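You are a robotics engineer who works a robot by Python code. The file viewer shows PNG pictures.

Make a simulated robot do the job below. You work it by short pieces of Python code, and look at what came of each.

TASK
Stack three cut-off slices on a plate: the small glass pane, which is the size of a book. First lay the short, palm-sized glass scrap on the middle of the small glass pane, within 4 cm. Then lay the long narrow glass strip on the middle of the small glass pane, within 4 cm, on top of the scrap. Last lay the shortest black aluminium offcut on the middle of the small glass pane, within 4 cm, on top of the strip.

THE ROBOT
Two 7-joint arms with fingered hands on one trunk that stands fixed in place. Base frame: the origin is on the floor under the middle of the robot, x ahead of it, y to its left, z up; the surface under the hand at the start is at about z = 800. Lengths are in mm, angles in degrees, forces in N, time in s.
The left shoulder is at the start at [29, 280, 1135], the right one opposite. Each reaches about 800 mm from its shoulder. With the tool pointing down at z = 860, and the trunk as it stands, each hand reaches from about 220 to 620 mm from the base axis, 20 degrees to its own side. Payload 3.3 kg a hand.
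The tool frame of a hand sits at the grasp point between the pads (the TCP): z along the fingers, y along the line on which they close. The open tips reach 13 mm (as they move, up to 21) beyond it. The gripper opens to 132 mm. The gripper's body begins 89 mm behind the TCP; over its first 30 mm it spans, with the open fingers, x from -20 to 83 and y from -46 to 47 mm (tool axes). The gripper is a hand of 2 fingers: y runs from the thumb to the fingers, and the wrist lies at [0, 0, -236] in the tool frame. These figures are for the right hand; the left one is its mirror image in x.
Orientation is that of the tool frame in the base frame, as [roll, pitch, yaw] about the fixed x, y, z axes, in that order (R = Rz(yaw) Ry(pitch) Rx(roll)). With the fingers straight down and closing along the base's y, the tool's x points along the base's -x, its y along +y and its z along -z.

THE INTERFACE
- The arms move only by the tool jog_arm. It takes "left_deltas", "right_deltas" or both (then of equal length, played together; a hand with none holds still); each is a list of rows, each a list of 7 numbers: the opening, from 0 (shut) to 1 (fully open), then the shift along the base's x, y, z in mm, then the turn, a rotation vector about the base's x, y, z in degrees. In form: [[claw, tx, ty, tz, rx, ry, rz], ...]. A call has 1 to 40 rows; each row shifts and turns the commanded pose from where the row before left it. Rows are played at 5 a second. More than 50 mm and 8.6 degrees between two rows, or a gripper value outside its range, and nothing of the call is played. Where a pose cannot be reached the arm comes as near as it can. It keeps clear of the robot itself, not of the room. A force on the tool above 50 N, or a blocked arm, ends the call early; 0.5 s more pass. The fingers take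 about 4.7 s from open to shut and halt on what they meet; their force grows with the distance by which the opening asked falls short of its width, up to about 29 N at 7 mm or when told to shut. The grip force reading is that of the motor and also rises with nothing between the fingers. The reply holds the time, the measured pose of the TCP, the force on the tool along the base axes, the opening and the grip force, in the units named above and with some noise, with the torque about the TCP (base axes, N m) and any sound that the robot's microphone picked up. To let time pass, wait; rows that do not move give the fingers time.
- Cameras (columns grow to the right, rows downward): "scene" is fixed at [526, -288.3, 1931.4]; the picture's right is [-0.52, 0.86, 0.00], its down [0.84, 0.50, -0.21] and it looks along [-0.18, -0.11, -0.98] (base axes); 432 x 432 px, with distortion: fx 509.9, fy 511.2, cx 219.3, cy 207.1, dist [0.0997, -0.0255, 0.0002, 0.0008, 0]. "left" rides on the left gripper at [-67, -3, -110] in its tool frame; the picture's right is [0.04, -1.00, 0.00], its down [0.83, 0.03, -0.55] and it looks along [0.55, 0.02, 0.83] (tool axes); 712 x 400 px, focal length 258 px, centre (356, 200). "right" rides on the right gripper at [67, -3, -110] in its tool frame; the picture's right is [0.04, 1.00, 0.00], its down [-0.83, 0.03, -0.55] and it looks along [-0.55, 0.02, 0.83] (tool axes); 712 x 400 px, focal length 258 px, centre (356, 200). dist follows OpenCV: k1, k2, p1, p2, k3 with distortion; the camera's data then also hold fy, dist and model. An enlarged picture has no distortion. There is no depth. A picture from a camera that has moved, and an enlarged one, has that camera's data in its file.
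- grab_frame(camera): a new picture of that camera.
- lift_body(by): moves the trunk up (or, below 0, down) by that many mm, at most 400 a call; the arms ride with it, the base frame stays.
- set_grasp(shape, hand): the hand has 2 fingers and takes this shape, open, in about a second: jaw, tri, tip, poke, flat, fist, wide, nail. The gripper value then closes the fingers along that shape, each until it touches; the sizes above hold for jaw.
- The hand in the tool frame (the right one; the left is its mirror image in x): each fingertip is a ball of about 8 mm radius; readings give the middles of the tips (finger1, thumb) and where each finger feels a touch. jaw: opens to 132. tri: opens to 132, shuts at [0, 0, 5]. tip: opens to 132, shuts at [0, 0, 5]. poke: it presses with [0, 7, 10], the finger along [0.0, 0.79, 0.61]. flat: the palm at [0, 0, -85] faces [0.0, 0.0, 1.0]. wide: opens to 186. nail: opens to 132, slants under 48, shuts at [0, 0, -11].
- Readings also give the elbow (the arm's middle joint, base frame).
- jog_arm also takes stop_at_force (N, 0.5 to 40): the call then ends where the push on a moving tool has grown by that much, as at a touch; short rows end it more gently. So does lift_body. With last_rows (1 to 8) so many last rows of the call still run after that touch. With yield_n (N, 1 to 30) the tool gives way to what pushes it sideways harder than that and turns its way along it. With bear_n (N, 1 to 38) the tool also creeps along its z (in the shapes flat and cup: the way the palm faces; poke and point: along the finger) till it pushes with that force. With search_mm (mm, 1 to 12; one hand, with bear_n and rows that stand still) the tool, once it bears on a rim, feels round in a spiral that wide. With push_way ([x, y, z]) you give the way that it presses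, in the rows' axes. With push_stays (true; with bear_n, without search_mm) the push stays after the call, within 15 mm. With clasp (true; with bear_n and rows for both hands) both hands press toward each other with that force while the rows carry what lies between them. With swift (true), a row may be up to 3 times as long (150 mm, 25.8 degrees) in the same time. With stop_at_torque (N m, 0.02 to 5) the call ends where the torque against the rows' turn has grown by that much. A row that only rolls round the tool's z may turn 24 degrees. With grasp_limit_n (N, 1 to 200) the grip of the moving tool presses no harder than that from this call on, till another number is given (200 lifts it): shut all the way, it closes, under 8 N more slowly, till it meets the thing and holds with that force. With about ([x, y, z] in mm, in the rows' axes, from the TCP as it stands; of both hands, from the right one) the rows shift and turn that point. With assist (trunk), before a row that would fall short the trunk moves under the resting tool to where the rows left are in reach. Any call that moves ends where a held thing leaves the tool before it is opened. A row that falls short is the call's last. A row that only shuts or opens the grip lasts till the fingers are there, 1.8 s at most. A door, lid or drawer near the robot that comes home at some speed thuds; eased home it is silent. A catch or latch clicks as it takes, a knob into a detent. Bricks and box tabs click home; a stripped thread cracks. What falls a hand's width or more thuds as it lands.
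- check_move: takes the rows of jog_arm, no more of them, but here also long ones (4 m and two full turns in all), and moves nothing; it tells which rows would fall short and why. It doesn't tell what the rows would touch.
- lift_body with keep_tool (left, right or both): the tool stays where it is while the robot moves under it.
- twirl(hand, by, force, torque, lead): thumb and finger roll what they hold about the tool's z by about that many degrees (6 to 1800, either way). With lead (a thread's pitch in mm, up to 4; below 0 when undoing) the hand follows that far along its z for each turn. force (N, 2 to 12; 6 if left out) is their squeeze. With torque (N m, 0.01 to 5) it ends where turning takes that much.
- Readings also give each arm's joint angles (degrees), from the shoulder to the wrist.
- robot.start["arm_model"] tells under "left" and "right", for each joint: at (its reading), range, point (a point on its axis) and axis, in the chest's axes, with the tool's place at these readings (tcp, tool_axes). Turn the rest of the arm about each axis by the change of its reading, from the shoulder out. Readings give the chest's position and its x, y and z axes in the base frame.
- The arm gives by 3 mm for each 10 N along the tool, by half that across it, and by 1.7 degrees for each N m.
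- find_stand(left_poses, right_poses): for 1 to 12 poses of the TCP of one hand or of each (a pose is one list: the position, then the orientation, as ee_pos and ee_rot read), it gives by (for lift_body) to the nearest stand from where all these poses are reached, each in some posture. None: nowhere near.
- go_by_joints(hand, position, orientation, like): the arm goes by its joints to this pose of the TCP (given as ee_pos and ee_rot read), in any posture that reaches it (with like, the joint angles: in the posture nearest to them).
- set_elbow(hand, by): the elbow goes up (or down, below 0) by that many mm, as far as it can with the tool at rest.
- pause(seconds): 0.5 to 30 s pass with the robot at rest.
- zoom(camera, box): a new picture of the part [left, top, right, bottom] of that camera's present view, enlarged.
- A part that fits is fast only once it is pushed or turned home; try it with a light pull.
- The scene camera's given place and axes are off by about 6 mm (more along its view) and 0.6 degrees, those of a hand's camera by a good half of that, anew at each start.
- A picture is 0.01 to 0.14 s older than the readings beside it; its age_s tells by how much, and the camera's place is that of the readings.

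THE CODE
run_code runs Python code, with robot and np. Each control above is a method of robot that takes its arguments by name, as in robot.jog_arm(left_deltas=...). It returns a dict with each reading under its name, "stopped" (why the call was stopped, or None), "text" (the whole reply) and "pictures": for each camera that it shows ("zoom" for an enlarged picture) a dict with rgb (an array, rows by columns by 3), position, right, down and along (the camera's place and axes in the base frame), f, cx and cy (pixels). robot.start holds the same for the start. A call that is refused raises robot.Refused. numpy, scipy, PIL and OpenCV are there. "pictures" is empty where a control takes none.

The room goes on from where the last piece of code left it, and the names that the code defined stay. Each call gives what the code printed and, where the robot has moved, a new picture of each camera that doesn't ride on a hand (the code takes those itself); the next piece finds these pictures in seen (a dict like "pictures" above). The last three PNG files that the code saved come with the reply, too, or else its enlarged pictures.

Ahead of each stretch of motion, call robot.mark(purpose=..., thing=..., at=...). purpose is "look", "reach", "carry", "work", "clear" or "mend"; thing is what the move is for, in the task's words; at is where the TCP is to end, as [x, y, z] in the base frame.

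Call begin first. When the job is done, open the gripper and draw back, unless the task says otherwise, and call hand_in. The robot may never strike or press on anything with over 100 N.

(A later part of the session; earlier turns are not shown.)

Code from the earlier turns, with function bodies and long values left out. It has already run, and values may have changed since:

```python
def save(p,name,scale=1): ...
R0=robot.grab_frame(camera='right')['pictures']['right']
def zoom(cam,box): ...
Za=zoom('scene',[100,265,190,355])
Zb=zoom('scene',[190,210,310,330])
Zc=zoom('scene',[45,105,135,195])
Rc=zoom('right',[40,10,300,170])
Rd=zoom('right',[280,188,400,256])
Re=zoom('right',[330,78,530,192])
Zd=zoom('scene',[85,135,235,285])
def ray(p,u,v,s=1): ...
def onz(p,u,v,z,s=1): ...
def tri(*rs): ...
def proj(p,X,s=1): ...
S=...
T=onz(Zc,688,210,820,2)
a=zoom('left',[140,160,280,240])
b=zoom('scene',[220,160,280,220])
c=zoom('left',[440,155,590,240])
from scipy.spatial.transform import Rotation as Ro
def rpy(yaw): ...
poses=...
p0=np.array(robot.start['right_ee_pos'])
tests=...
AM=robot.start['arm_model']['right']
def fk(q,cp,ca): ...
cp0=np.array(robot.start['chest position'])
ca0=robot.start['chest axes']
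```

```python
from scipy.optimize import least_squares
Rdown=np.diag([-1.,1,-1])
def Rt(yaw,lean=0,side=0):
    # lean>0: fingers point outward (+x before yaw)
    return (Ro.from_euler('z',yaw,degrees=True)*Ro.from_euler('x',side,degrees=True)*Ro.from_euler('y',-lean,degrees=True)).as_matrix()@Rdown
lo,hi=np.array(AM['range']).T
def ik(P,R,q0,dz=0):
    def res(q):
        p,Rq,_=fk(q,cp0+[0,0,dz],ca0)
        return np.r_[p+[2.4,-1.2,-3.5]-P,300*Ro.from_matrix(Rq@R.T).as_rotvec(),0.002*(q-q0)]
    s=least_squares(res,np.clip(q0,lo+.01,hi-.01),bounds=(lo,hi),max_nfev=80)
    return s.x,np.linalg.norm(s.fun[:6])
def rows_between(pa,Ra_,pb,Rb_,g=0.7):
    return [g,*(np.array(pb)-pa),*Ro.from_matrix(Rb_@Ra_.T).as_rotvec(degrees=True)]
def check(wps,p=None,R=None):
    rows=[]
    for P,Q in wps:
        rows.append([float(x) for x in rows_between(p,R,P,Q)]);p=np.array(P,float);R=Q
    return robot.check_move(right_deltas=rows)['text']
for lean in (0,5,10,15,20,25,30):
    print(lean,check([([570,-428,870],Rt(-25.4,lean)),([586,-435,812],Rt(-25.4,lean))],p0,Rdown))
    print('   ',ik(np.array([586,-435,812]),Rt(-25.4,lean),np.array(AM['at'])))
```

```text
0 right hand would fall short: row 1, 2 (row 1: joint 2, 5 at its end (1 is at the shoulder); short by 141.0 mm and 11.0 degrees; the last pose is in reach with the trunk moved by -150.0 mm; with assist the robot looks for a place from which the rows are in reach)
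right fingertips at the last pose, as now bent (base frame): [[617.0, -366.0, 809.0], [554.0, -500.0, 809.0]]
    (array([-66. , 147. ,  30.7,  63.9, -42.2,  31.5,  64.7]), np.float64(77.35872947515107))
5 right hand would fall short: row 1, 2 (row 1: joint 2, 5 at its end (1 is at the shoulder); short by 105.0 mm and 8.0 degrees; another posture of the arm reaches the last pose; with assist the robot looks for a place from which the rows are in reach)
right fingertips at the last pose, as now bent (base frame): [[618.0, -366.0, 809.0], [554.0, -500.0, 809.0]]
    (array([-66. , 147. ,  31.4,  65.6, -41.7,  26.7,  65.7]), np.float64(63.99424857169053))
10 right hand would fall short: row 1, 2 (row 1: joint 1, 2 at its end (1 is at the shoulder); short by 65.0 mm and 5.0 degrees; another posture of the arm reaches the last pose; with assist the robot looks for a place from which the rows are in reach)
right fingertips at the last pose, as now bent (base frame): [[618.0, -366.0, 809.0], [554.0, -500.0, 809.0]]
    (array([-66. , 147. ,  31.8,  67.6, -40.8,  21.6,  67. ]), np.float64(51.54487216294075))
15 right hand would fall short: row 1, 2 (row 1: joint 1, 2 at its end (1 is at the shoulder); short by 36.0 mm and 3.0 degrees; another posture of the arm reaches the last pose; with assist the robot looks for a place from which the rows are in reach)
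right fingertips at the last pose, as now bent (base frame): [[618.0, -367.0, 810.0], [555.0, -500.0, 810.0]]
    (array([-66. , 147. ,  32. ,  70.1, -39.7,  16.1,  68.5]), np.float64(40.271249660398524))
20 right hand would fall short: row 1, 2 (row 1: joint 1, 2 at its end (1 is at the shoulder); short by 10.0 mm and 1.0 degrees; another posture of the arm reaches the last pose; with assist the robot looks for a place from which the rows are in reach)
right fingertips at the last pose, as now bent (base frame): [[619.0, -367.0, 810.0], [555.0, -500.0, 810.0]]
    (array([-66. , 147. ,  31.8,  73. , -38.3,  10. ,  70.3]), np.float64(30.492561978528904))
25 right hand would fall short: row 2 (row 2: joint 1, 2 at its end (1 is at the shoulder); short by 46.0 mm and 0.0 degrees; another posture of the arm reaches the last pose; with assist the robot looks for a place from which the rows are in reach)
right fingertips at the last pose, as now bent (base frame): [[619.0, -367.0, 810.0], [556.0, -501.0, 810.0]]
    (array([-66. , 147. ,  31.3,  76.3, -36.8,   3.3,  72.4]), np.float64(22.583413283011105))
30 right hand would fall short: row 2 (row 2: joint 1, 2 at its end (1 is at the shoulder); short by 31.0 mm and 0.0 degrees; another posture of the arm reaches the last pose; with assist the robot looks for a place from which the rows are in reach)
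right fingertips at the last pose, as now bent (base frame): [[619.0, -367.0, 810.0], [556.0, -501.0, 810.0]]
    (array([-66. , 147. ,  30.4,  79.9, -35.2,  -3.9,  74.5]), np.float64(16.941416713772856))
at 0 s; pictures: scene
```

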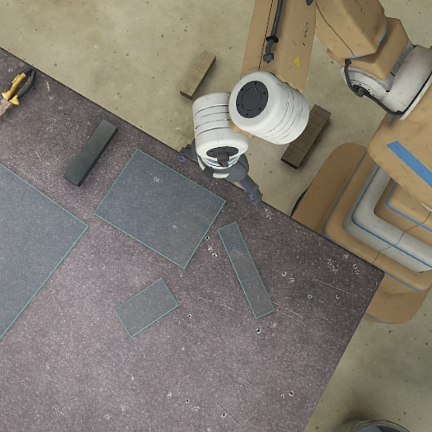

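```python
import time
AX=[np.array(a)/np.linalg.norm(a) for a in AM['axis']];PT=[np.array(a) for a in AM['point']];AT=np.array(AM['at'])
KK=[np.array([[0,-a[2],a[1]],[a[2],0,-a[0]],[-a[1],a[0],0]]) for a in AX]
TA=np.array(AM['tool_axes']).T;TC=np.array(AM['tcp'])
def fk(q,cp,ca):
    R=np.eye(3);t=np.zeros(3);pts=[]
    for i in range(7):
        pts.append(R@PT[i]+t);th=np.radians(q[i]-AT[i])
        Ri=np.eye(3)+np.sin(th)*KK[i]+(1-np.cos(th))*KK[i]@KK[i]
        t=R@(PT[i]-Ri@PT[i])+t;R=R@Ri
    C=np.array(ca).T
    return C@(R@TC+t)+cp,C@R@TA,[C@x+cp for x in pts]
t=time.time()
for dz in (0,-100,-150,-200,-250):
  for lean in (0,10,20):
    q,e=ik(np.array([586,-435,812]),Rt(-25.4,lean),AT,dz)
    q2,e2=ik(np.array([358,-729,815]),Rt(0,lean),AT,dz)
    print(dz,lean,q,round(e,1),'|',q2,round(e2,1))
print(time.time()-t)
rng=np.random.default_rng(0)
for lean in (0,12):
  print('lean',lean)
  for k in range(25):
    q,e=ik(np.array([586,-435,812]),Rt(-25.4,lean),rng.uniform(lo,hi))
    if e<10: print(q,round(e,1),fk(q,cp0,ca0)[2][3])
```

```text
0 0 [-66.  147.   30.7  63.9 -42.2  31.5  64.7] 77.4 | [-66.  127.5 -15.3  43.6  -3.1  57.6  33.3] 14.4
0 10 [-66.  147.   31.8  67.6 -40.8  21.6  67. ] 51.5 | [-64.9 118.8   5.7  42.7 -26.7  50.4   8.9] 0.0
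0 20 [-66.  147.   31.8  73.  -38.3  10.   70.3] 30.5 | [-49.7 108.5   5.2  54.2 -28.4  38.2   1.4] 0.0
-100 0 [-66.  147.   53.3  51.4 -71.5  27.1  45. ] 70.1 | [-62.4 130.2 -14.9  28.8 -19.8  76.3  19.5] 0.0
-100 10 [-66.  147.   55.2  54.3 -69.   19.4  48.1] 38.6 | [-45.5 124.5  -9.2  44.4 -34.9  59.1   4.9] 0.0
-100 20 [-66.  147.   55.9  59.1 -65.7  10.8  53. ] 9.6 | [-27.4 115.2  -7.7  55.1 -41.8  44.7  -3.5] 0.0
-150 0 [-65.3 147.   65.9  46.  -84.   19.5  37.4] 76.8 | [-58.  131.6 -21.2  24.7 -15.4  84.1  22.9] 0.0
-150 10 [-66.  147.   69.8  47.6 -82.2  11.6  39.3] 43.8 | [-41.1 128.6 -16.2  41.9 -34.   66.7   6.1] 0.0
-150 20 [-66.  147.   70.4  52.  -78.7   4.9  43.7] 12.4 | [-25.2 119.9  -8.5  50.8 -47.8  50.9  -6.7] 0.0
-200 0 [-57.7 147.   59.6  49.3 -84.   25.   39.1] 87.6 | [-58.9 129.7 -22.7  11.6  -0.1  95.9  36. ] 2.0
-200 10 [-59.3 147.   66.2  49.4 -84.   15.2  39.8] 54.5 | [-39.1 132.1 -23.1  36.9 -28.8  76.2  10.3] 0.0
-200 20 [-61.5 147.   73.4  50.6 -84.    4.4  41.2] 22.2 | [-24.1 126.1 -15.4  47.2 -44.4  60.8  -3.3] 0.0
-250 0 [-50.8 147.   54.9  52.1 -84.   29.2  40.3] 101.9 | [-52.  131.8 -27.9  11.6  -0.1  99.8  36. ] 12.1
-250 10 [-52.  147.   60.7  52.2 -84.   20.1  41. ] 68.7 | [-39.9 133.3 -28.4  27.  -18.1  87.6  19.1] 0.0
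-250 20 [-53.6 147.   67.   53.2 -84.   10.3  42.5] 36.3 | [-24.5 131.4 -23.2  42.  -35.9  72.    3.6] 0.0
1.1417062282562256
lean 0
lean 12
[101.4   8.7 147.   40.   38.1  40.  134.6] 0.0 [ 316.  -340.6 1156.2]
[ 80.8  21.9 -20.7   9.8 -57.8 -63.2 -21.8] 0.0 [ 303.9 -380.3 1105.6]
[ 58.7  13.7   7.3  48.4  -9.3 -93.9 -70.7] 0.0 [ 280.1 -353.8 1001.9]
[ 97.3   9.9 138.2  30.3  50.6  38.1 147.8] 0.0 [ 314.6 -349.9 1138.1]
[ 96.8  10.2 137.5  28.9  51.8  38.  149.1] 0.0 [ 314.2 -351.7 1135.8]
[101.4   8.7 147.   40.   38.1  40.  134.6] 0.0 [ 316.  -340.6 1156.2]
[ 98.5   9.3 140.3  33.5  47.4  38.4 144.2] 0.0 [ 315.4 -346.  1143.6]
[  96.8   17.3 -143.7   27.8  -52.7   37.9   52.9] 0.0 [ 314.2 -351.7 1133.9]
[  84.6    8.2   25.3    2.    55.6  -57.7 -132.9] 0.0 [ 317.5 -334.7 1121.3]
[101.4   8.7 147.   40.   38.1  40.  134.6] 0.0 [ 316.  -340.6 1156.2]
[  95.3   16.2 -142.    23.7  -55.2   38.4   49.7] 0.0 [ 315.4 -345.9 1127. ]
[ 98.3   9.4 139.8  32.9  48.1  38.3 144.9] 0.0 [ 315.3 -346.7 1142.5]
[ 97.8   9.6 138.9  31.6  49.4  38.2 146.4] 0.0 [ 315.  -348.3 1140.2]
[ 80.5  21.9 -20.1  10.5 -57.9 -63.8 -21.8] 0.0 [ 303.5 -380.9 1104.2]
[  97.8   17.7 -145.2   30.2  -50.8   38.    55.2] 0.0 [ 313.4 -354.7 1138.1]
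[  98.7   18.1 -147.    32.4  -48.7   38.2   57.6] 0.0 [ 312.7 -357.  1142. ]
at 0 s; pictures: none, as the robot has not moved
```

```python
def eul(R): return [float(x) for x in Ro.from_matrix(R).as_euler('xyz',degrees=True)]
t=time.time()
for lean in (3,6,9,12,15,20):
    print(lean,[robot.find_stand(right_poses=[[586,-435,z]+eul(Rt(-25.4,lean))])['text'] for z in (812,850)])
for z in (812,700,600,500):
    print(z,[(x,robot.find_stand(right_poses=[[x,-435,z]+eul(Rt(-25.4,0))])['by']) for x in (530,550,570,590,620,660,700)])
print(time.time()-t)
```

```text
3 ['by: None', 'by: None']
6 ['by: None', 'by: None']
9 ['by: -100.0', 'by: -100.0']
12 ['by: -100.0', 'by: -100.0']
15 ['by: -100.0', 'by: -100.0']
20 ['by: -100.0', 'by: -100.0']
812 [(530, -100.0), (550, -100.0), (570, None), (590, None), (620, None), (660, None), (700, None)]
700 [(530, -300.0), (550, -200.0), (570, -300.0), (590, None), (620, None), (660, None), (700, None)]
600 [(530, -400.0), (550, -400.0), (570, -400.0), (590, None), (620, None), (660, None), (700, None)]
500 [(530, -400.0), (550, -400.0), (570, -400.0), (590, -400.0), (620, None), (660, None), (700, None)]
4.118051528930664
at 0 s; pictures: scene
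```

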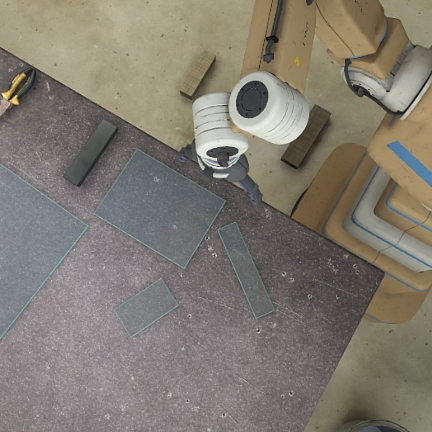

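```python
lo0,hi0=np.array(AM['range']).T
lo,hi=lo0+2,hi0-2
def tcp_for(ball,R,zt=5): return np.array(ball,float)-R[:,2]*zt
for dz in (-60,-80,-100,-120,-140,-160):
    out=[]
    for lean in (20,23,26,29,32):
        R=Rt(-25.4,lean)
        out.append([round(float(ik(tcp_for(b,R),R,AT,dz)[1]),0) for b in ([586,-435,808],[586,-435,835])])
    print(dz,out)
for dz in (-100,-120):
  for nm,b,R in [('pane',[385,-529,812],Rt(0,27)),('pane',[385,-529,812],Rt(15,27)),('strip',[405,-292,808],Rt(54.2,0)),('stripup',[405,-292,860],Rt(54.2,0)),('pane',[385,-529,816],Rt(0,0)),('pane',[385,-529,816],Rt(15,0)),('paneup',[385,-529,880],Rt(15,0)),('off',[358,-729,812],Rt(0,10)),('offup',[358,-729,870],Rt(0,10)),('pane',[385,-529,825],Rt(0,10))]:
    q,e=ik(tcp_for(b,R),R,AT,dz);print(dz,nm,q,round(e,1))
```

```text
-60 [[20.0, 16.0], [14.0, 9.0], [8.0, 2.0], [3.0, 0.0], [0.0, 0.0]]
-80 [[17.0, 15.0], [10.0, 7.0], [4.0, 0.0], [0.0, 0.0], [0.0, 0.0]]
-100 [[15.0, 15.0], [8.0, 7.0], [1.0, 0.0], [0.0, 0.0], [0.0, 0.0]]
-120 [[15.0, 17.0], [7.0, 8.0], [0.0, 0.0], [0.0, 0.0], [0.0, 0.0]]
-140 [[16.0, 19.0], [8.0, 10.0], [0.0, 2.0], [0.0, 0.0], [0.0, 0.0]]
-160 [[18.0, 23.0], [9.0, 14.0], [1.0, 5.0], [0.0, 0.0], [0.0, 0.0]]
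-100 pane [  8.1 112.4 -15.3 114.  -47.4   5.   27.2] 0.0
-100 pane [  8.6 112.4 -18.4 107.7 -43.7  15.3   8.8] 0.0
-100 strip [-55.1 145.   59.3 102.7 -73.6  23.    9.8] 0.0
-100 stripup [-50.9 145.   64.7  99.7 -82.   28.3   5.9] 2.0
-100 pane [-34.2 134.   12.1  85.4 -58.6  36.2  25.4] 0.0
-100 pane [-33.6 135.1   9.7  86.  -56.   37.2  11.6] 0.0
-100 paneup [-27.6 141.2   6.4  81.8 -60.5  46.8   7.2] 0.0
-100 off [-45.  124.6  -9.5  44.6 -35.2  59.1   4.7] 0.0
-100 offup [-40.2 129.3 -17.6  41.4 -33.5  68.3   6.4] 0.0
-100 pane [-21.3 124.2  10.3  97.1 -58.3  24.3  27.6] 0.0
-120 pane [ 10.2 113.1 -13.  113.6 -51.    7.5  27.6] 0.0
-120 pane [ 10.5 113.1 -16.2 107.3 -47.4  17.5   9. ] 0.0
-120 strip [-53.5 145.   61.6 101.6 -77.   25.1   8.4] 0.0
-120 stripup [-47.2 145.   63.2  99.7 -82.   31.1   5.2] 6.6
-120 pane [-32.  135.6  11.3  84.4 -60.4  38.9  24. ] 0.0
-120 pane [-31.4 136.7   8.9  85.  -57.7  39.9  10.4] 0.0
-120 paneup [-26.3 143.7   4.7  79.8 -61.2  50.5   5.6] 0.0
-120 off [-42.9 126.2 -12.3  43.8 -35.2  62.    4.9] 0.0
-120 offup [-39.4 130.8 -20.4  39.5 -31.7  72.    7.9] 0.0
-120 pane [-19.1 125.8  10.3  96.1 -60.1  27.   26.9] 0.0
at 0 s; pictures: none, as the robot has not moved
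```

```python
robot.mark(purpose='reach',thing='short, palm-sized glass scrap',at=[582,-433,818])
last=robot.lift_body(by=-105)
print(last['text'])
def cur(r=None):
    r=r or last
    return np.array(r['right_ee_pos'],float),Ro.from_euler('xyz',r['right_ee_rot'],degrees=True).as_matrix()
p,R=cur()
for lean in (20,23,25,27,30):
    Q=Rt(-25.4,lean)
    print(lean,check([(tcp_for([570,-428,850],Q,11),Q),(tcp_for([586,-435,825],Q,11),Q),(tcp_for([586,-435,806],Q,11),Q),(tcp_for([586,-435,835],Q,11),Q),([385,-529,845],Rt(0,lean))],p,R))
R1=robot.grab_frame(camera='right')['pictures']['right'];save(R1,'r1.png',1.5)
```

```text
t: 1.8
left_ee_pos: [453.5, 279.9, 987.2]
left_ee_rot: [179.9, -0.1, 179.9]
left_ft_force: [-0.4, -0.5, -0.2]
left_wrist_torque: [0.01, -0.02, 0.01]
left_finger_gap: 132.0
left_gripper_force: 0.0
left_shape: jaw
left_fingertips: [[-0.1, 74.2, 5.5], [-0.2, -75.2, 5.7]]
left_joint angles: [150.9, 9.9, -146.2, 71.3, -74.9, 63.1, -138.7]
left_elbow: [223.5, 316.0, 1253.9]
right_ee_pos: [326.3, -409.2, 985.8]
right_ee_rot: [179.8, 0.0, 179.9]
right_ft_force: [0.7, 0.0, 0.0]
right_wrist_torque: [0.0, 0.03, 0.05]
right_finger_gap: 132.1
right_gripper_force: 0.2
right_shape: jaw
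right_fingertips: [[0.1, 73.6, 5.3], [0.6, -74.8, 4.5]]
right_joint angles: [-1.8, 146.6, 20.2, 104.7, -75.0, 54.7, 37.3]
right_elbow: [101.6, -430.4, 1268.9]
trunk travel left (down, up): [-312.0, 449.0]
chest position: [24.1, -0.7, 1031.5]
chest axes: [[0.9948, 0.0001, -0.1023], [0.0, 1.0, 0.0007], [0.1023, -0.0007, 0.9948]]
20 every row is in reach
right fingertips at the last pose, as now bent (base frame): [[385.0, -454.0, 842.0], [385.0, -602.0, 842.0]]
23 every row is in reach
right fingertips at the last pose, as now bent (base frame): [[386.0, -454.0, 842.0], [386.0, -602.0, 842.0]]
25 every row is in reach
right fingertips at the last pose, as now bent (base frame): [[386.0, -454.0, 842.0], [386.0, -602.0, 842.0]]
27 every row is in reach
right fingertips at the last pose, as now bent (base frame): [[386.0, -454.0, 842.0], [386.0, -602.0, 842.0]]
30 right hand would fall short: row 5 (row 5: joint 5 at its end (1 is at the shoulder); short by 17.0 mm and 2.0 degrees; another posture of the arm reaches the last pose; with assist the robot looks for a place from which the rows are in reach)
right fingertips at the last pose, as now bent (base frame): [[386.0, -454.0, 842.0], [386.0, -602.0, 843.0]]
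at 2 s; pictures: scene, r1.png
```

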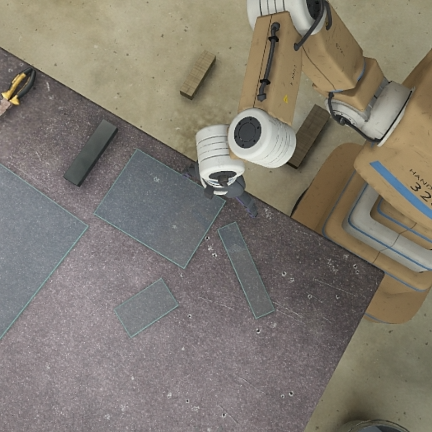

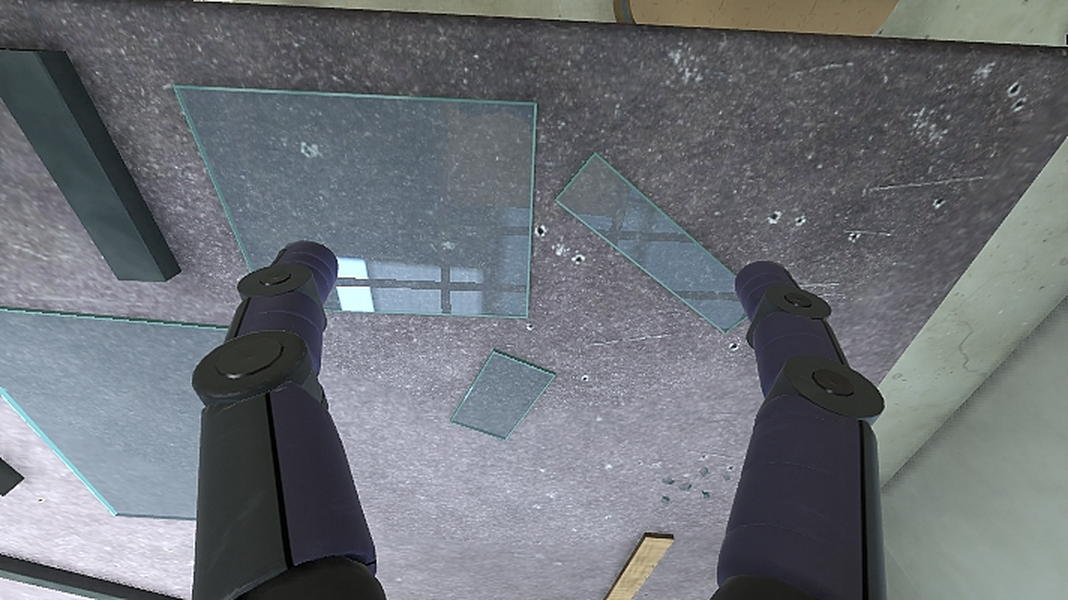

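```python
from scipy.interpolate import CubicSpline
from math import comb
def bez(pts,s):
    n=len(pts)-1
    return sum(comb(n,i)*(1-s)**(n-i)*s**i*np.array(pts[i],float) for i in range(n+1))
def sm(t): t=np.clip(t,0,1); return t*t*(3-2*t)
def path(ctrl,Ra_,Rb_,g,n,rot_span=(0,1),g0=None,g_span=(0,.7)):
    ss=np.linspace(0,1,400);C=np.array([bez(ctrl,s) for s in ss]);L=np.r_[0,np.cumsum(np.linalg.norm(np.diff(C,axis=0),axis=1))]
    rv=Ro.from_matrix(Rb_@Ra_.T).as_rotvec(degrees=True)
    rows=[];pp=C[0];fr=0
    for i in range(1,n+1):
        t=i/n;l=(0.25*t+0.75*sm(t))*L[-1]
        P=np.array([np.interp(l,L,C[:,k]) for k in range(3)])
        f=sm((t-rot_span[0])/(rot_span[1]-rot_span[0]))
        gg=g if g0 is None else g0+(g-g0)*np.clip((t-g_span[0])/(g_span[1]-g_span[0]),0,1)
        rows.append([float(gg),*map(float,P-pp),*map(float,rv*(f-fr))]);pp=P;fr=f
    return rows
for lean in (10,12,14,16,18):
    Q=Rt(-25.4,lean)
    print(lean,check([(tcp_for([570,-428,850],Q,11),Q),(tcp_for([588,-436,825],Q,8),Q),(tcp_for([588,-436,804],Q,8),Q),(tcp_for([586,-435,835],Q,8),Q),([385,-529,845],Rt(0,lean))],p,R).split('\n')[0])
for a,b in (((483,70),(494,351)),((782,200),(556,375)),((536,559),(505,438)),((264,456),(451,421))):
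    print(onz(R1,*b,805,1.5))
```

```text
10 right hand would fall short: row 1, 2, 3, 4, 5 (row 1: joint 2, 5 at its end (1 is at the shoulder); short by 81.0 mm and 8.0 degrees; another posture of the arm reaches the last pose; with assist the robot looks for a place from which the rows are in reach)
12 right hand would fall short: row 1, 2, 3, 4 (row 1: joint 2, 5 at its end (1 is at the shoulder); short by 58.0 mm and 6.0 degrees; another posture of the arm reaches the last pose; with assist the robot looks for a place from which the rows are in reach)
14 right hand would fall short: row 1, 2, 3, 4 (row 1: joint 2, 5 at its end (1 is at the shoulder); short by 41.0 mm and 4.0 degrees; another posture of the arm reaches the last pose; with assist the robot looks for a place from which the rows are in reach)
16 right hand would fall short: row 1, 2, 3, 4 (row 1: joint 2, 5 at its end (1 is at the shoulder); short by 23.0 mm and 2.0 degrees; another posture of the arm reaches the last pose; with assist the robot looks for a place from which the rows are in reach)
18 right hand would fall short: row 2, 3, 4 (row 2: joint 1, 2, 5 at its end (1 is at the shoulder); short by 26.0 mm and 0.0 degrees; another posture of the arm reaches the last pose; with assist the robot looks for a place from which the rows are in reach)
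[ 514.9 -440.5  805. ]
[ 545.4 -376.7  805. ]
[ 650. -430.  805.]
[ 621.7 -491.5  805. ]
at 2 s; pictures: scene
```

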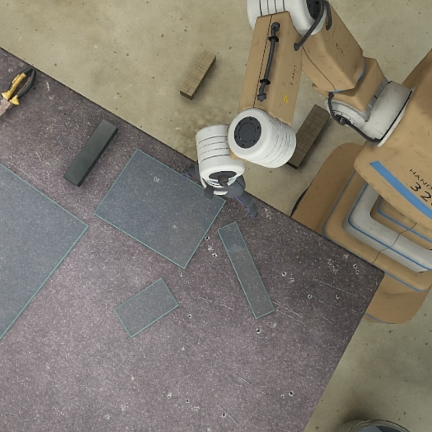

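```python
Q=Rt(-25.4,23)
tgt=tcp_for([584,-434.5,836],Q,8)
rows=path([p,[470,-420,930],tgt+[-15,5,45],tgt],R,Q,0.70,14,rot_span=(0,.8))
print(np.array(rows))
c=robot.check_move(right_deltas=rows)['text'];print(c)
if c.startswith('every'):
    last=robot.jog_arm(right_deltas=rows)
def show(r):
    print('\n'.join(l for l in r['text'].split('\n') if not l.startswith('left') and not l.startswith('chest ax') and not l.startswith('trunk')))
show(last)
R2=robot.grab_frame(camera='right')['pictures']['right'];save(R2,'r2.png',1.5)
```

```text
[[  0.7   8.   -0.6  -3.1  -0.1  -0.5  -0.6]
 [  0.7  13.4  -1.   -5.2  -0.3  -1.4  -1.5]
 [  0.7  18.   -1.4  -7.1  -0.5  -2.1  -2.3]
 [  0.7  21.5  -1.7  -8.6  -0.6  -2.6  -2.9]
 [  0.7  24.2  -1.9  -9.9  -0.7  -2.9  -3.2]
 [  0.7  25.9  -2.1 -10.9  -0.7  -3.   -3.3]
 [  0.7  26.5  -2.2 -11.8  -0.7  -2.9  -3.3]
 [  0.7  26.2  -2.3 -12.5  -0.6  -2.7  -3. ]
 [  0.7  24.8  -2.3 -13.1  -0.5  -2.2  -2.4]
 [  0.7  22.3  -2.2 -13.5  -0.4  -1.5  -1.7]
 [  0.7  18.6  -2.1 -13.7  -0.2  -0.7  -0.8]
 [  0.7  13.8  -1.9 -13.4  -0.   -0.   -0. ]
 [  0.7   8.2  -1.5 -11.8  -0.   -0.   -0. ]
 [  0.7   3.4  -0.9  -7.8  -0.   -0.   -0. ]]
every row is in reach
right fingertips at the last pose, as now bent (base frame): [[613.0, -367.0, 840.0], [550.0, -500.0, 841.0]]
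t: 5.8
right_ee_pos: [577.7, -432.5, 845.3]
right_ee_rot: [-179.7, 23.1, 154.9]
right_ft_force: [-0.2, -0.7, 0.6]
right_wrist_torque: [-0.02, 0.02, 0.01]
right_finger_gap: 92.4
right_gripper_force: 0.0
right_shape: jaw
right_fingertips: [[-0.4, 53.9, 4.5], [-0.2, -54.4, 4.7]]
right_joint angles: [-53.8, 146.2, 49.9, 68.5, -65.6, 11.4, 59.0]
right_elbow: [268.6, -423.9, 1142.7]
right joints allow a turn about the tool's z of: [120.0, -230.0]
chest position: [25.1, -0.6, 1029.8]
at 6 s; pictures: scene, r2.png
```

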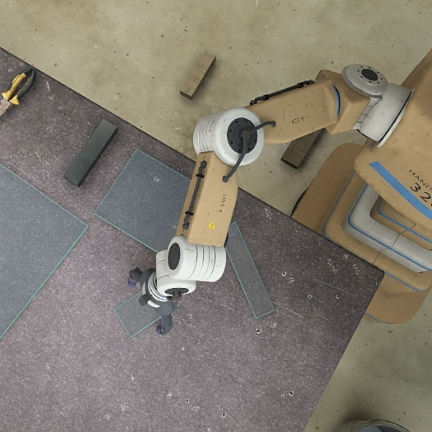

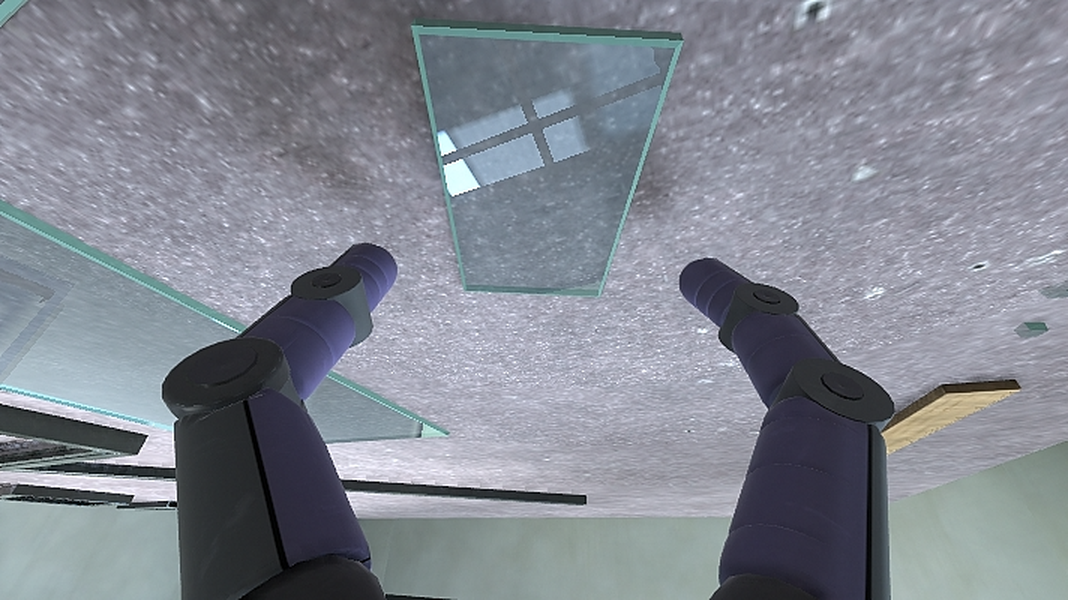

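```python
A=zoom('right',[180,0,540,202]);save(A,'a.png',1.5)
B=zoom('right',[0,265,140,345]);save(B,'b.png',1.5)
C=zoom('right',[410,0,470,40]);save(C,'c.png',1.5)
for z in (803,805,807):
    P=np.array([onz(R2,*t,z,1.5) for t in [(411,27),(683,41),(601,297),(464,291)]]);print(P[:,:2].ravel(),P.mean(0),np.array([np.linalg.norm(P[i]-P[(i+1)%4]) for i in range(4)]))
    print([np.degrees(np.arctan2(*(P[j]-P[i])[1::-1])) for i,j in ((0,3),(1,2),(0,1),(3,2))])
print(tgt)
```

```text
[ 512.4 -440.5  543.2 -375.1  655.  -427.3  623.2 -492.9] [ 583.5 -433.9  803. ] [ 72.4 123.3  72.9 122.6]
[np.float64(-25.29213589533203), np.float64(-25.059983226070873), np.float64(64.74665881613787), np.float64(64.19970806072446)]
[ 511.9 -439.7  542.2 -375.3  652.  -426.6  620.8 -491.1] [ 581.7 -433.2  805. ] [ 71.1 121.2  71.6 120.5]
[np.float64(-25.292135895332063), np.float64(-25.059983226070884), np.float64(64.74665881613787), np.float64(64.19970806072438)]
[ 511.4 -438.8  541.2 -375.6  649.1 -426.   618.4 -489.4] [ 580.  -432.4  807. ] [ 69.9 119.1  70.4 118.4]
[np.float64(-25.292135895332027), np.float64(-25.059983226070898), np.float64(64.74665881613787), np.float64(64.19970806072446)]
[ 581.2 -433.2  843.4]
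at 6 s; pictures: a.png, b.png, c.png
```

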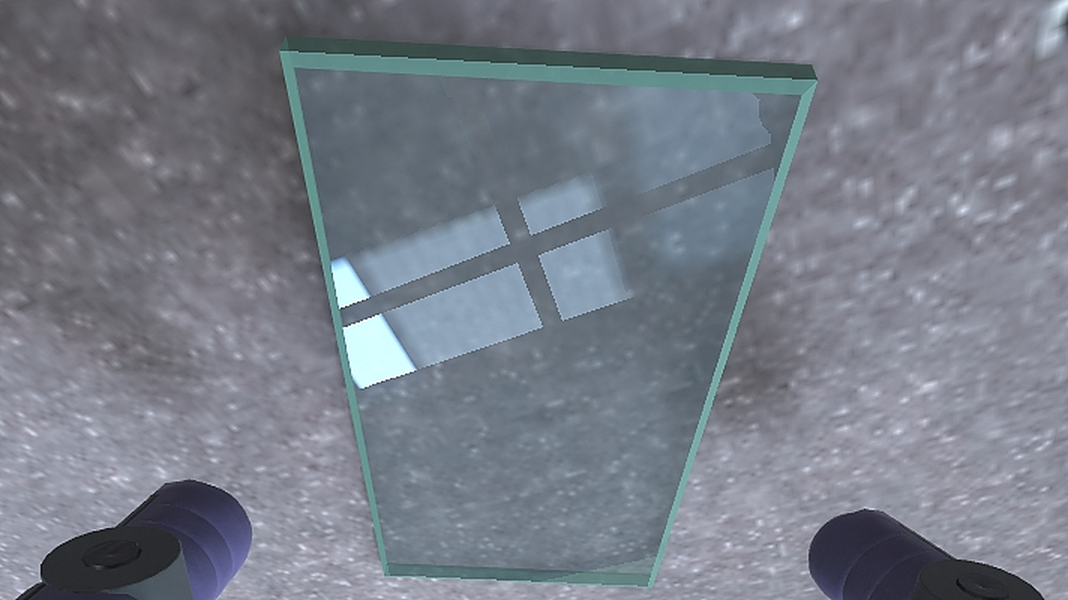

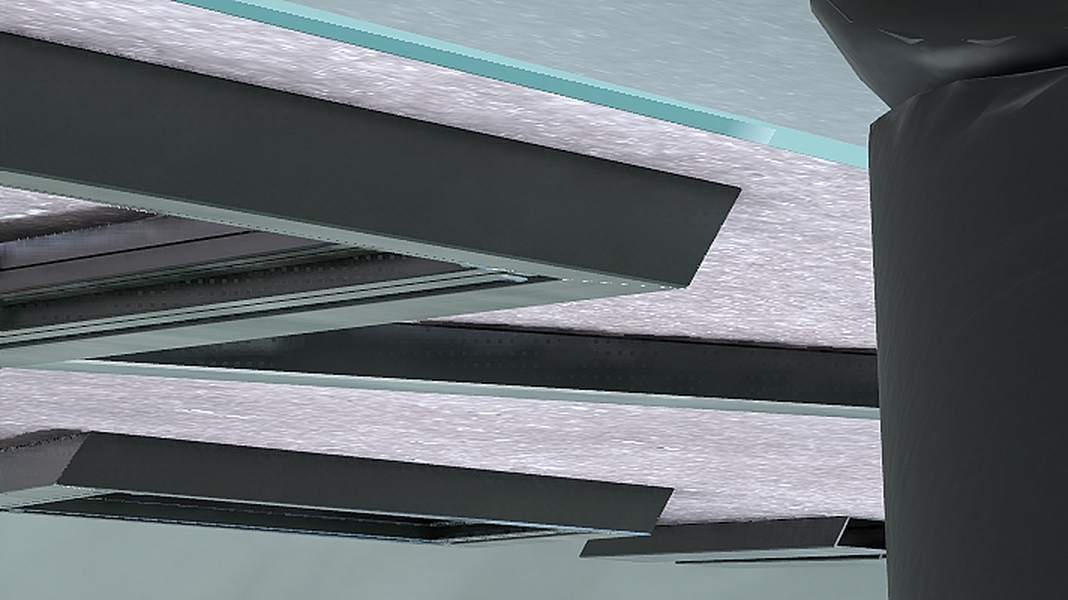

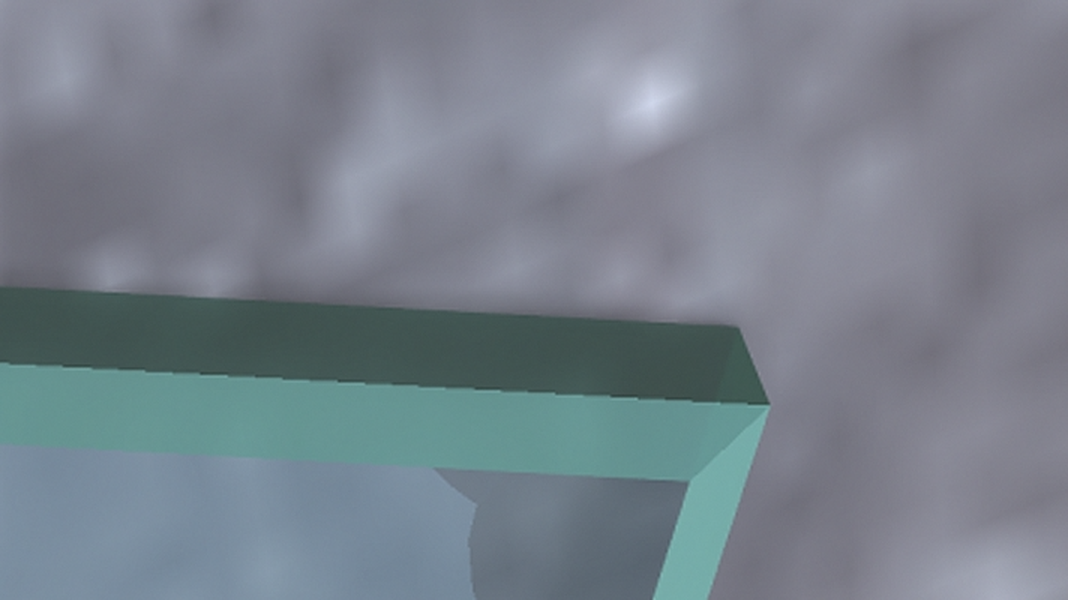

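```python
for z in (804,805,806):
    P=np.array([onz(A,*t,z,1.5) for t in [(279,51),(817,81),(654,587),(385,575)]]);print(P[:,:2].ravel(),P.mean(0),np.array([np.linalg.norm(P[i]-P[(i+1)%4]) for i in range(4)]))
    print(np.array([np.degrees(np.arctan2(*(P[j]-P[i])[1::-1])) for i,j in ((0,3),(1,2),(0,1),(3,2))]))
T=onz(C,769,405,805.5,1.5);print([proj(C,T-[0,0,h],1.5) for h in (0,4,5,6)])
for t in [(90,431),(673,489),(660,524),(848,517),(884,521)]: print(onz(B,*t,800,1.5))
p,R=cur()
for tip in last['right_fingertips']:
    X=p+R@np.array(tip);print(X,proj(A,X,1.5))
```

```text
[ 511.9 -439.9  542.8 -375.1  653.3 -427.   622.  -491.6] [ 582.5 -433.4  804. ] [ 71.7 122.2  71.7 121.6]
[-25.1 -25.1  64.5  64.1]
[ 511.7 -439.4  542.3 -375.3  651.9 -426.7  620.8 -490.7] [ 581.7 -433.   805. ] [ 71.1 121.1  71.1 120.6]
[-25.1 -25.1  64.5  64.1]
[ 511.4 -439.   541.7 -375.4  650.4 -426.4  619.6 -489.8] [ 580.8 -432.7  806. ] [ 70.5 120.   70.5 119.5]
[-25.1 -25.1  64.5  64.1]
[array([768.7, 405.4]), array([740.2, 335.6]), array([733.2, 318.6]), array([726.3, 301.7])]
[  945.9 -1978.4   800. ]
[ 1178.3 -1954.5   800. ]
[ 1304.7 -2232.4   800. ]
[ 1306.1 -2021.6   800. ]
[ 1328.4 -2023.7   800. ]
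[ 602.6 -384.7  841.1] [834. 563.]
[ 556.3 -482.6  841.3] [197.5 539.1]
at 6 s; pictures: none, as the robot has not moved
```

```python
robot.mark(purpose='reach',thing='short, palm-sized glass scrap',at=[581.2,-434.5,812])
g=0.64
rows=[[g,0.7,-0.38,-5,0,0,-0.05]]*5+[[g,0,0,-3,0,0,0]]+[[g,0,0,-1.2,0,0,0]]*12
last=robot.jog_arm(right_deltas=rows,stop_at_force=2.5);show(last)
A=zoom('right',[180,60,540,262]);save(A,'a.png',1.5)
p,R=cur()
for tip in last['right_fingertips']:
    X=p+R@np.array(tip);print(X,proj(A,X,1.5))
```

```text
t: 8.4
right_ee_pos: [584.2, -434.3, 815.6]
right_ee_rot: [-179.7, 23.1, 154.4]
right_ft_force: [-0.4, -0.5, -0.2]
right_wrist_torque: [0.03, 0.0, -0.01]
right_finger_gap: 82.5
right_gripper_force: 0.1
right_shape: jaw
right_fingertips: [[0.7, 49.6, 5.6], [-0.6, -50.8, 5.3]]
right_joint angles: [-57.4, 146.0, 49.5, 68.6, -62.4, 9.4, 60.6]
right_elbow: [274.4, -422.2, 1126.5]
right joints allow a turn about the tool's z of: [120.0, -230.0]
chest position: [25.1, -0.6, 1029.7]
stopped in row 10 (right hand): the force on the tool changed by as much as was asked; the commanded pose now lies on the row's line, as far along as the tool got
[ 607.1 -390.3  809.9] [795.7 381.6]
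[ 564.5 -481.2  811.2] [223.9 368.5]
at 8 s; pictures: scene, a.png
```

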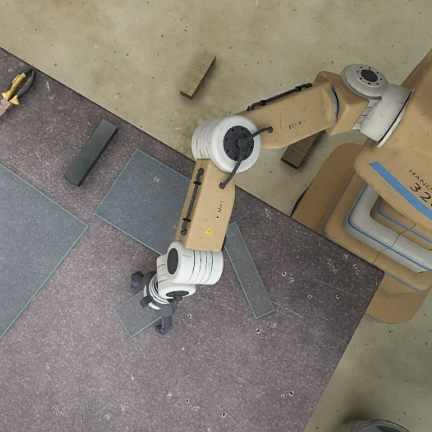

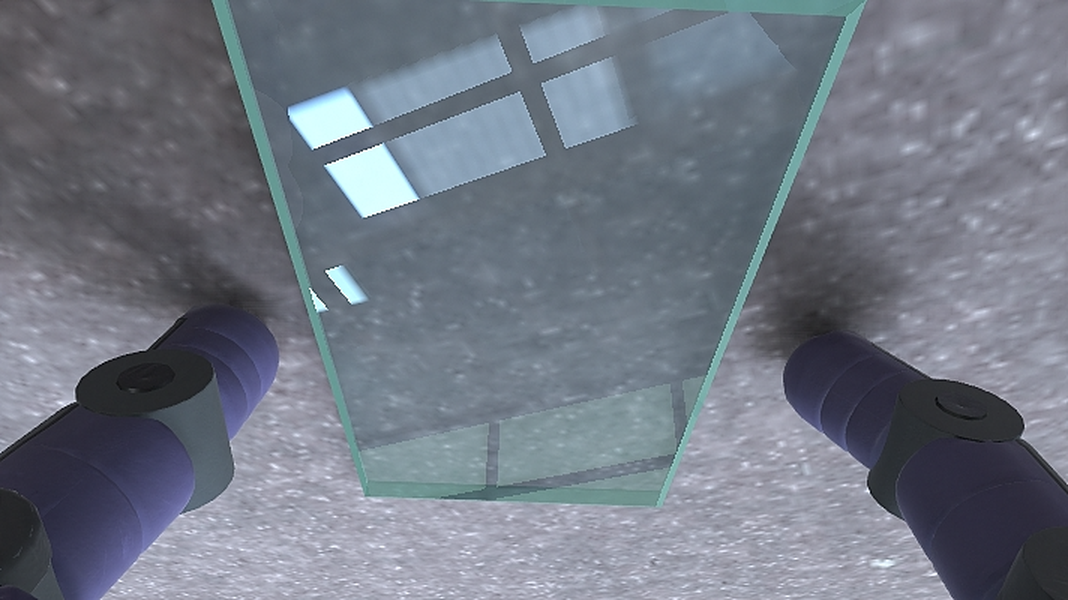

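```python
A3=zoom('right',[160,35,560,260]);save(A3,'a.png',1.5)
B=zoom('right',[200,145,320,213]);save(B,'b.png',1.5)
C=zoom('right',[410,150,530,218]);save(C,'c.png',1.5)
```

```text
at 8 s; pictures: a.png, b.png, c.png
```

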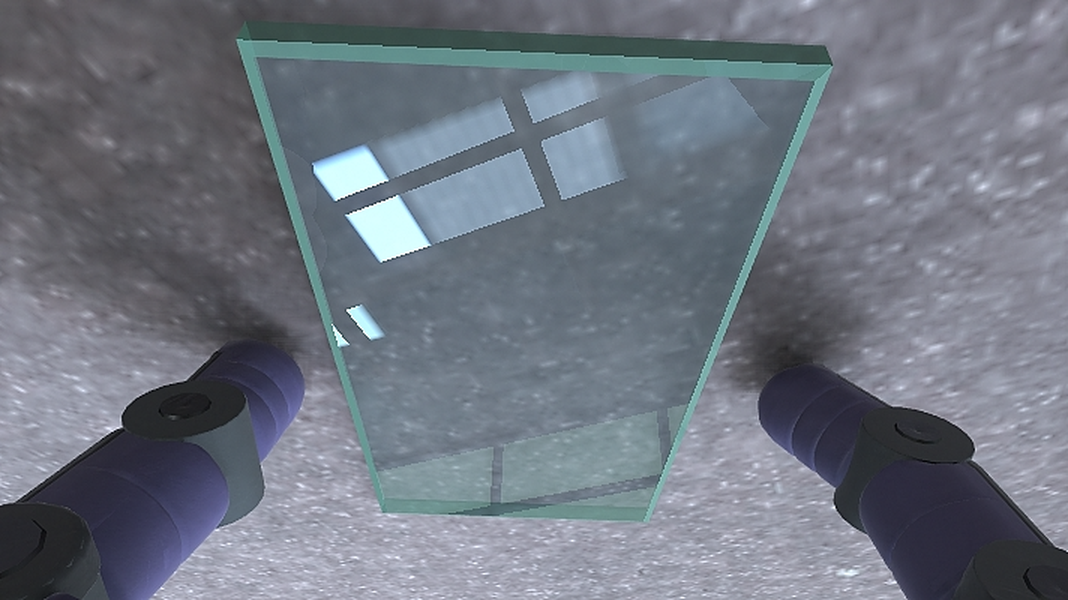

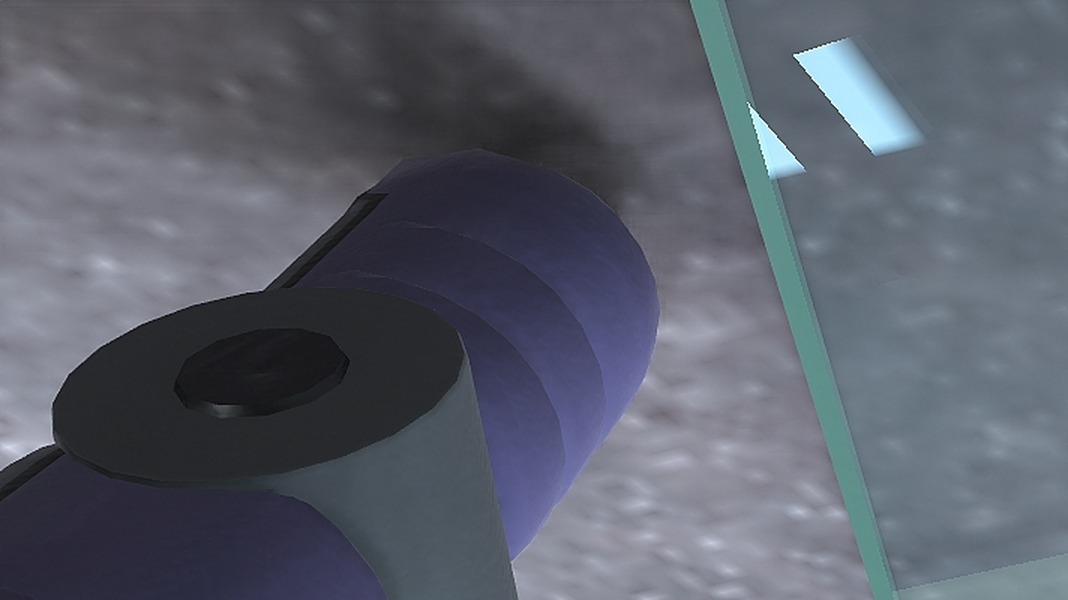

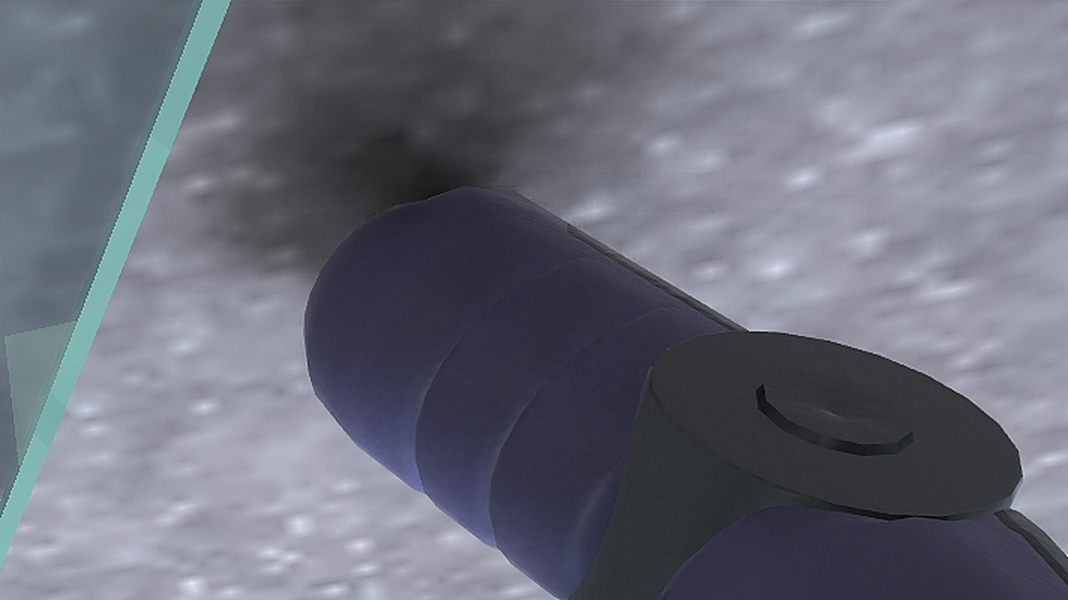

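```python
for z in (804,805,806,807):
    P=np.array([onz(A3,*t,z,1.5) for t in [(236,39),(833,65),(648,522),(383,512)]]);print(P[:,:2].ravel(),P.mean(0),np.array([np.linalg.norm(P[i]-P[(i+1)%4]) for i in range(4)]))
    print(np.array([np.degrees(np.arctan2(*(P[j]-P[i])[1::-1])) for i,j in ((0,3),(1,2),(0,1),(3,2))]))
    b1=onz(B,500,295,z+4.5,1.5);b2=onz(C,458,330,z+4.5,1.5);print('  balls',b1,b2,(b1+b2)/2,np.linalg.norm(b1-b2))
```

```text
[ 512.9 -440.4  544.4 -374.   657.7 -427.8  625.9 -493.4] [ 585.2 -433.9  804. ] [ 73.5 125.4  72.9 124.8]
[-25.1 -25.4  64.6  64.1]
  balls [ 563.4 -480.6  808.5] [ 610.8 -383.8  808.5] [ 587.1 -432.2  808.5] 107.75651320451018
[ 512.6 -439.9  543.8 -374.2  655.8 -427.3  624.3 -492.2] [ 584.1 -433.4  805. ] [ 72.7 124.   72.1 123.3]
[-25.1 -25.4  64.6  64.1]
  balls [ 562.5 -479.5  809.5] [ 609.3 -383.9  809.5] [ 585.9 -431.7  809.5] 106.442409384943
[ 512.3 -439.3  543.1 -374.4  653.8 -426.9  622.7 -490.9] [ 583.  -432.9  806. ] [ 71.8 122.5  71.2 121.9]
[-25.1 -25.4  64.6  64.1]
  balls [ 561.6 -478.4  810.5] [ 607.8 -383.9  810.5] [ 584.7 -431.2  810.5] 105.12830556537581
[ 512.  -438.7  542.5 -374.5  651.9 -426.4  621.1 -489.7] [ 581.9 -432.4  807. ] [ 71.  121.1  70.4 120.4]
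[-25.1 -25.4  64.6  64.1]
  balls [ 560.7 -477.2  811.5] [ 606.3 -384.   811.5] [ 583.5 -430.6  811.5] 103.81420174580857
at 8 s; pictures: none, as the robot has not moved
```

```python
rows=[[0.64,0,0,0,0,0,0]]*3+[[0,0,0,0,0,0,0]]*2
last=robot.jog_arm(right_deltas=rows,bear_n=3,push_way=[0,0,-1],grasp_limit_n=10);show(last)
A=zoom('right',[160,35,560,260]);save(A,'a.png',1.5)
p,R=cur()
for tip in last['right_fingertips']:
    X=p+R@np.array(tip);print(X)
```

```text
t: 11.9
right_ee_pos: [583.3, -432.5, 815.2]
right_ee_rot: [-179.9, 23.2, 154.4]
right_ft_force: [0.7, 1.7, 4.7]
right_mean force: [0.35, 0.88, 3.12]
right_wrist_torque: [0.02, -0.04, -0.01]
right_finger_gap: 51.6
right_gripper_force: 8.9
right_shape: jaw
right_fingertips: [[0.8, 32.0, 4.9], [-0.3, -34.0, 4.3]]
right_touch: [[1.6, 32.6, 11.6], [2.0, -37.4, 12.0]]
right_joint angles: [-57.5, 146.0, 49.5, 68.5, -62.2, 9.4, 60.6]
right_elbow: [274.4, -422.2, 1126.5]
right joints allow a turn about the tool's z of: [120.0, -230.0]
chest position: [25.3, -0.4, 1029.6]
[ 598.2 -404.2  810.3]
[ 570.4 -464.   811.4]
at 12 s; pictures: scene, a.png
```

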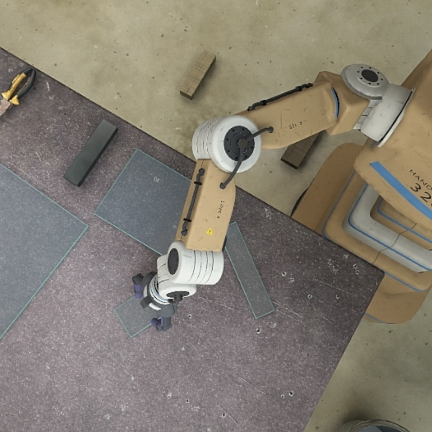

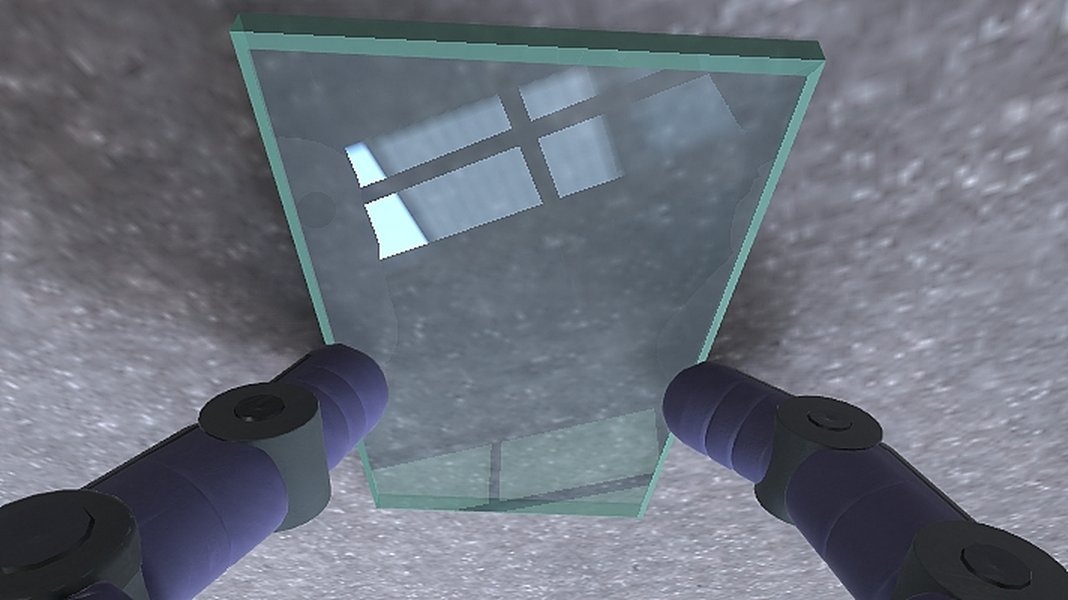

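```python
robot.mark(purpose='carry',thing='short, palm-sized glass scrap',at=[382,-529,820])
rows=[[0,0,0,d,0,0,0] for d in (2,4,6,6,4)]
last=robot.jog_arm(right_deltas=rows);show(last)
A=zoom('right',[160,35,560,260]);save(A,'a.png',1.5)
p,R=cur()
```

```text
t: 13.3
right_ee_pos: [583.3, -434.5, 835.2]
right_ee_rot: [-179.9, 23.1, 154.4]
right_ft_force: [-0.2, 0.8, 0.0]
right_wrist_torque: [0.0, -0.01, 0.01]
right_finger_gap: 28.5
right_gripper_force: 0.1
right_shape: jaw
right_fingertips: [[0.6, 13.7, 3.0], [0.3, -22.6, 3.5]]
right_joint angles: [-54.9, 146.2, 49.1, 68.1, -64.0, 11.3, 59.6]
right_elbow: [271.0, -424.4, 1137.5]
right joints allow a turn about the tool's z of: [120.0, -230.0]
chest position: [26.2, -1.3, 1029.9]
stopped in row 5 (right hand): the held thing left the tool; the commanded pose is now the measured one
at 14 s; pictures: scene, a.png
```

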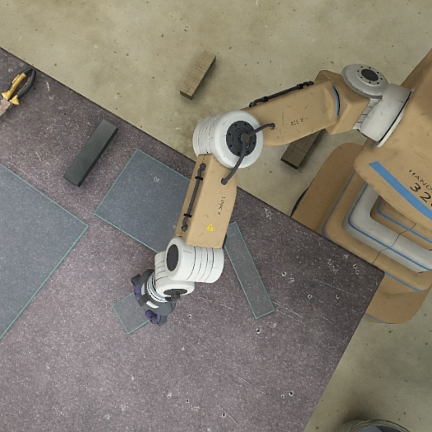

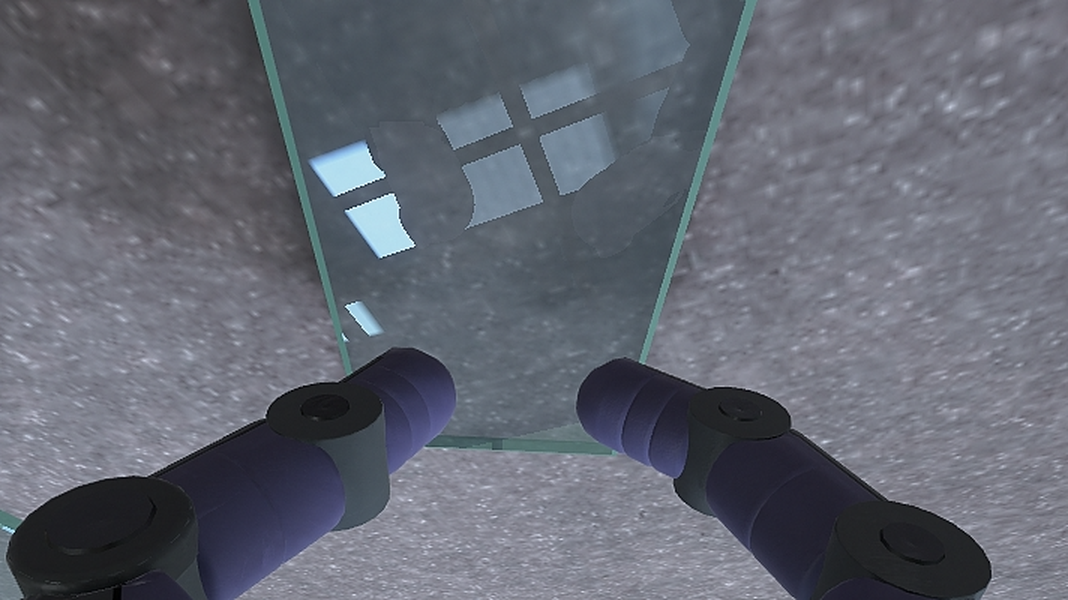

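```python
A4=zoom('right',[160,10,560,235]);save(A4,'a.png',1.5)
B=zoom('right',[270,150,450,215]);
im=np.clip((B['rgb']/255.)**0.6*255,0,255);save({'rgb':im},'b.png',1.5)
R4=robot.grab_frame(camera='right')['pictures']['right'];save({'rgb':(R4['rgb']/255.)**0.7*255},'c.png',1.5)
```

```text
at 14 s; pictures: a.png, b.png, c.png
```

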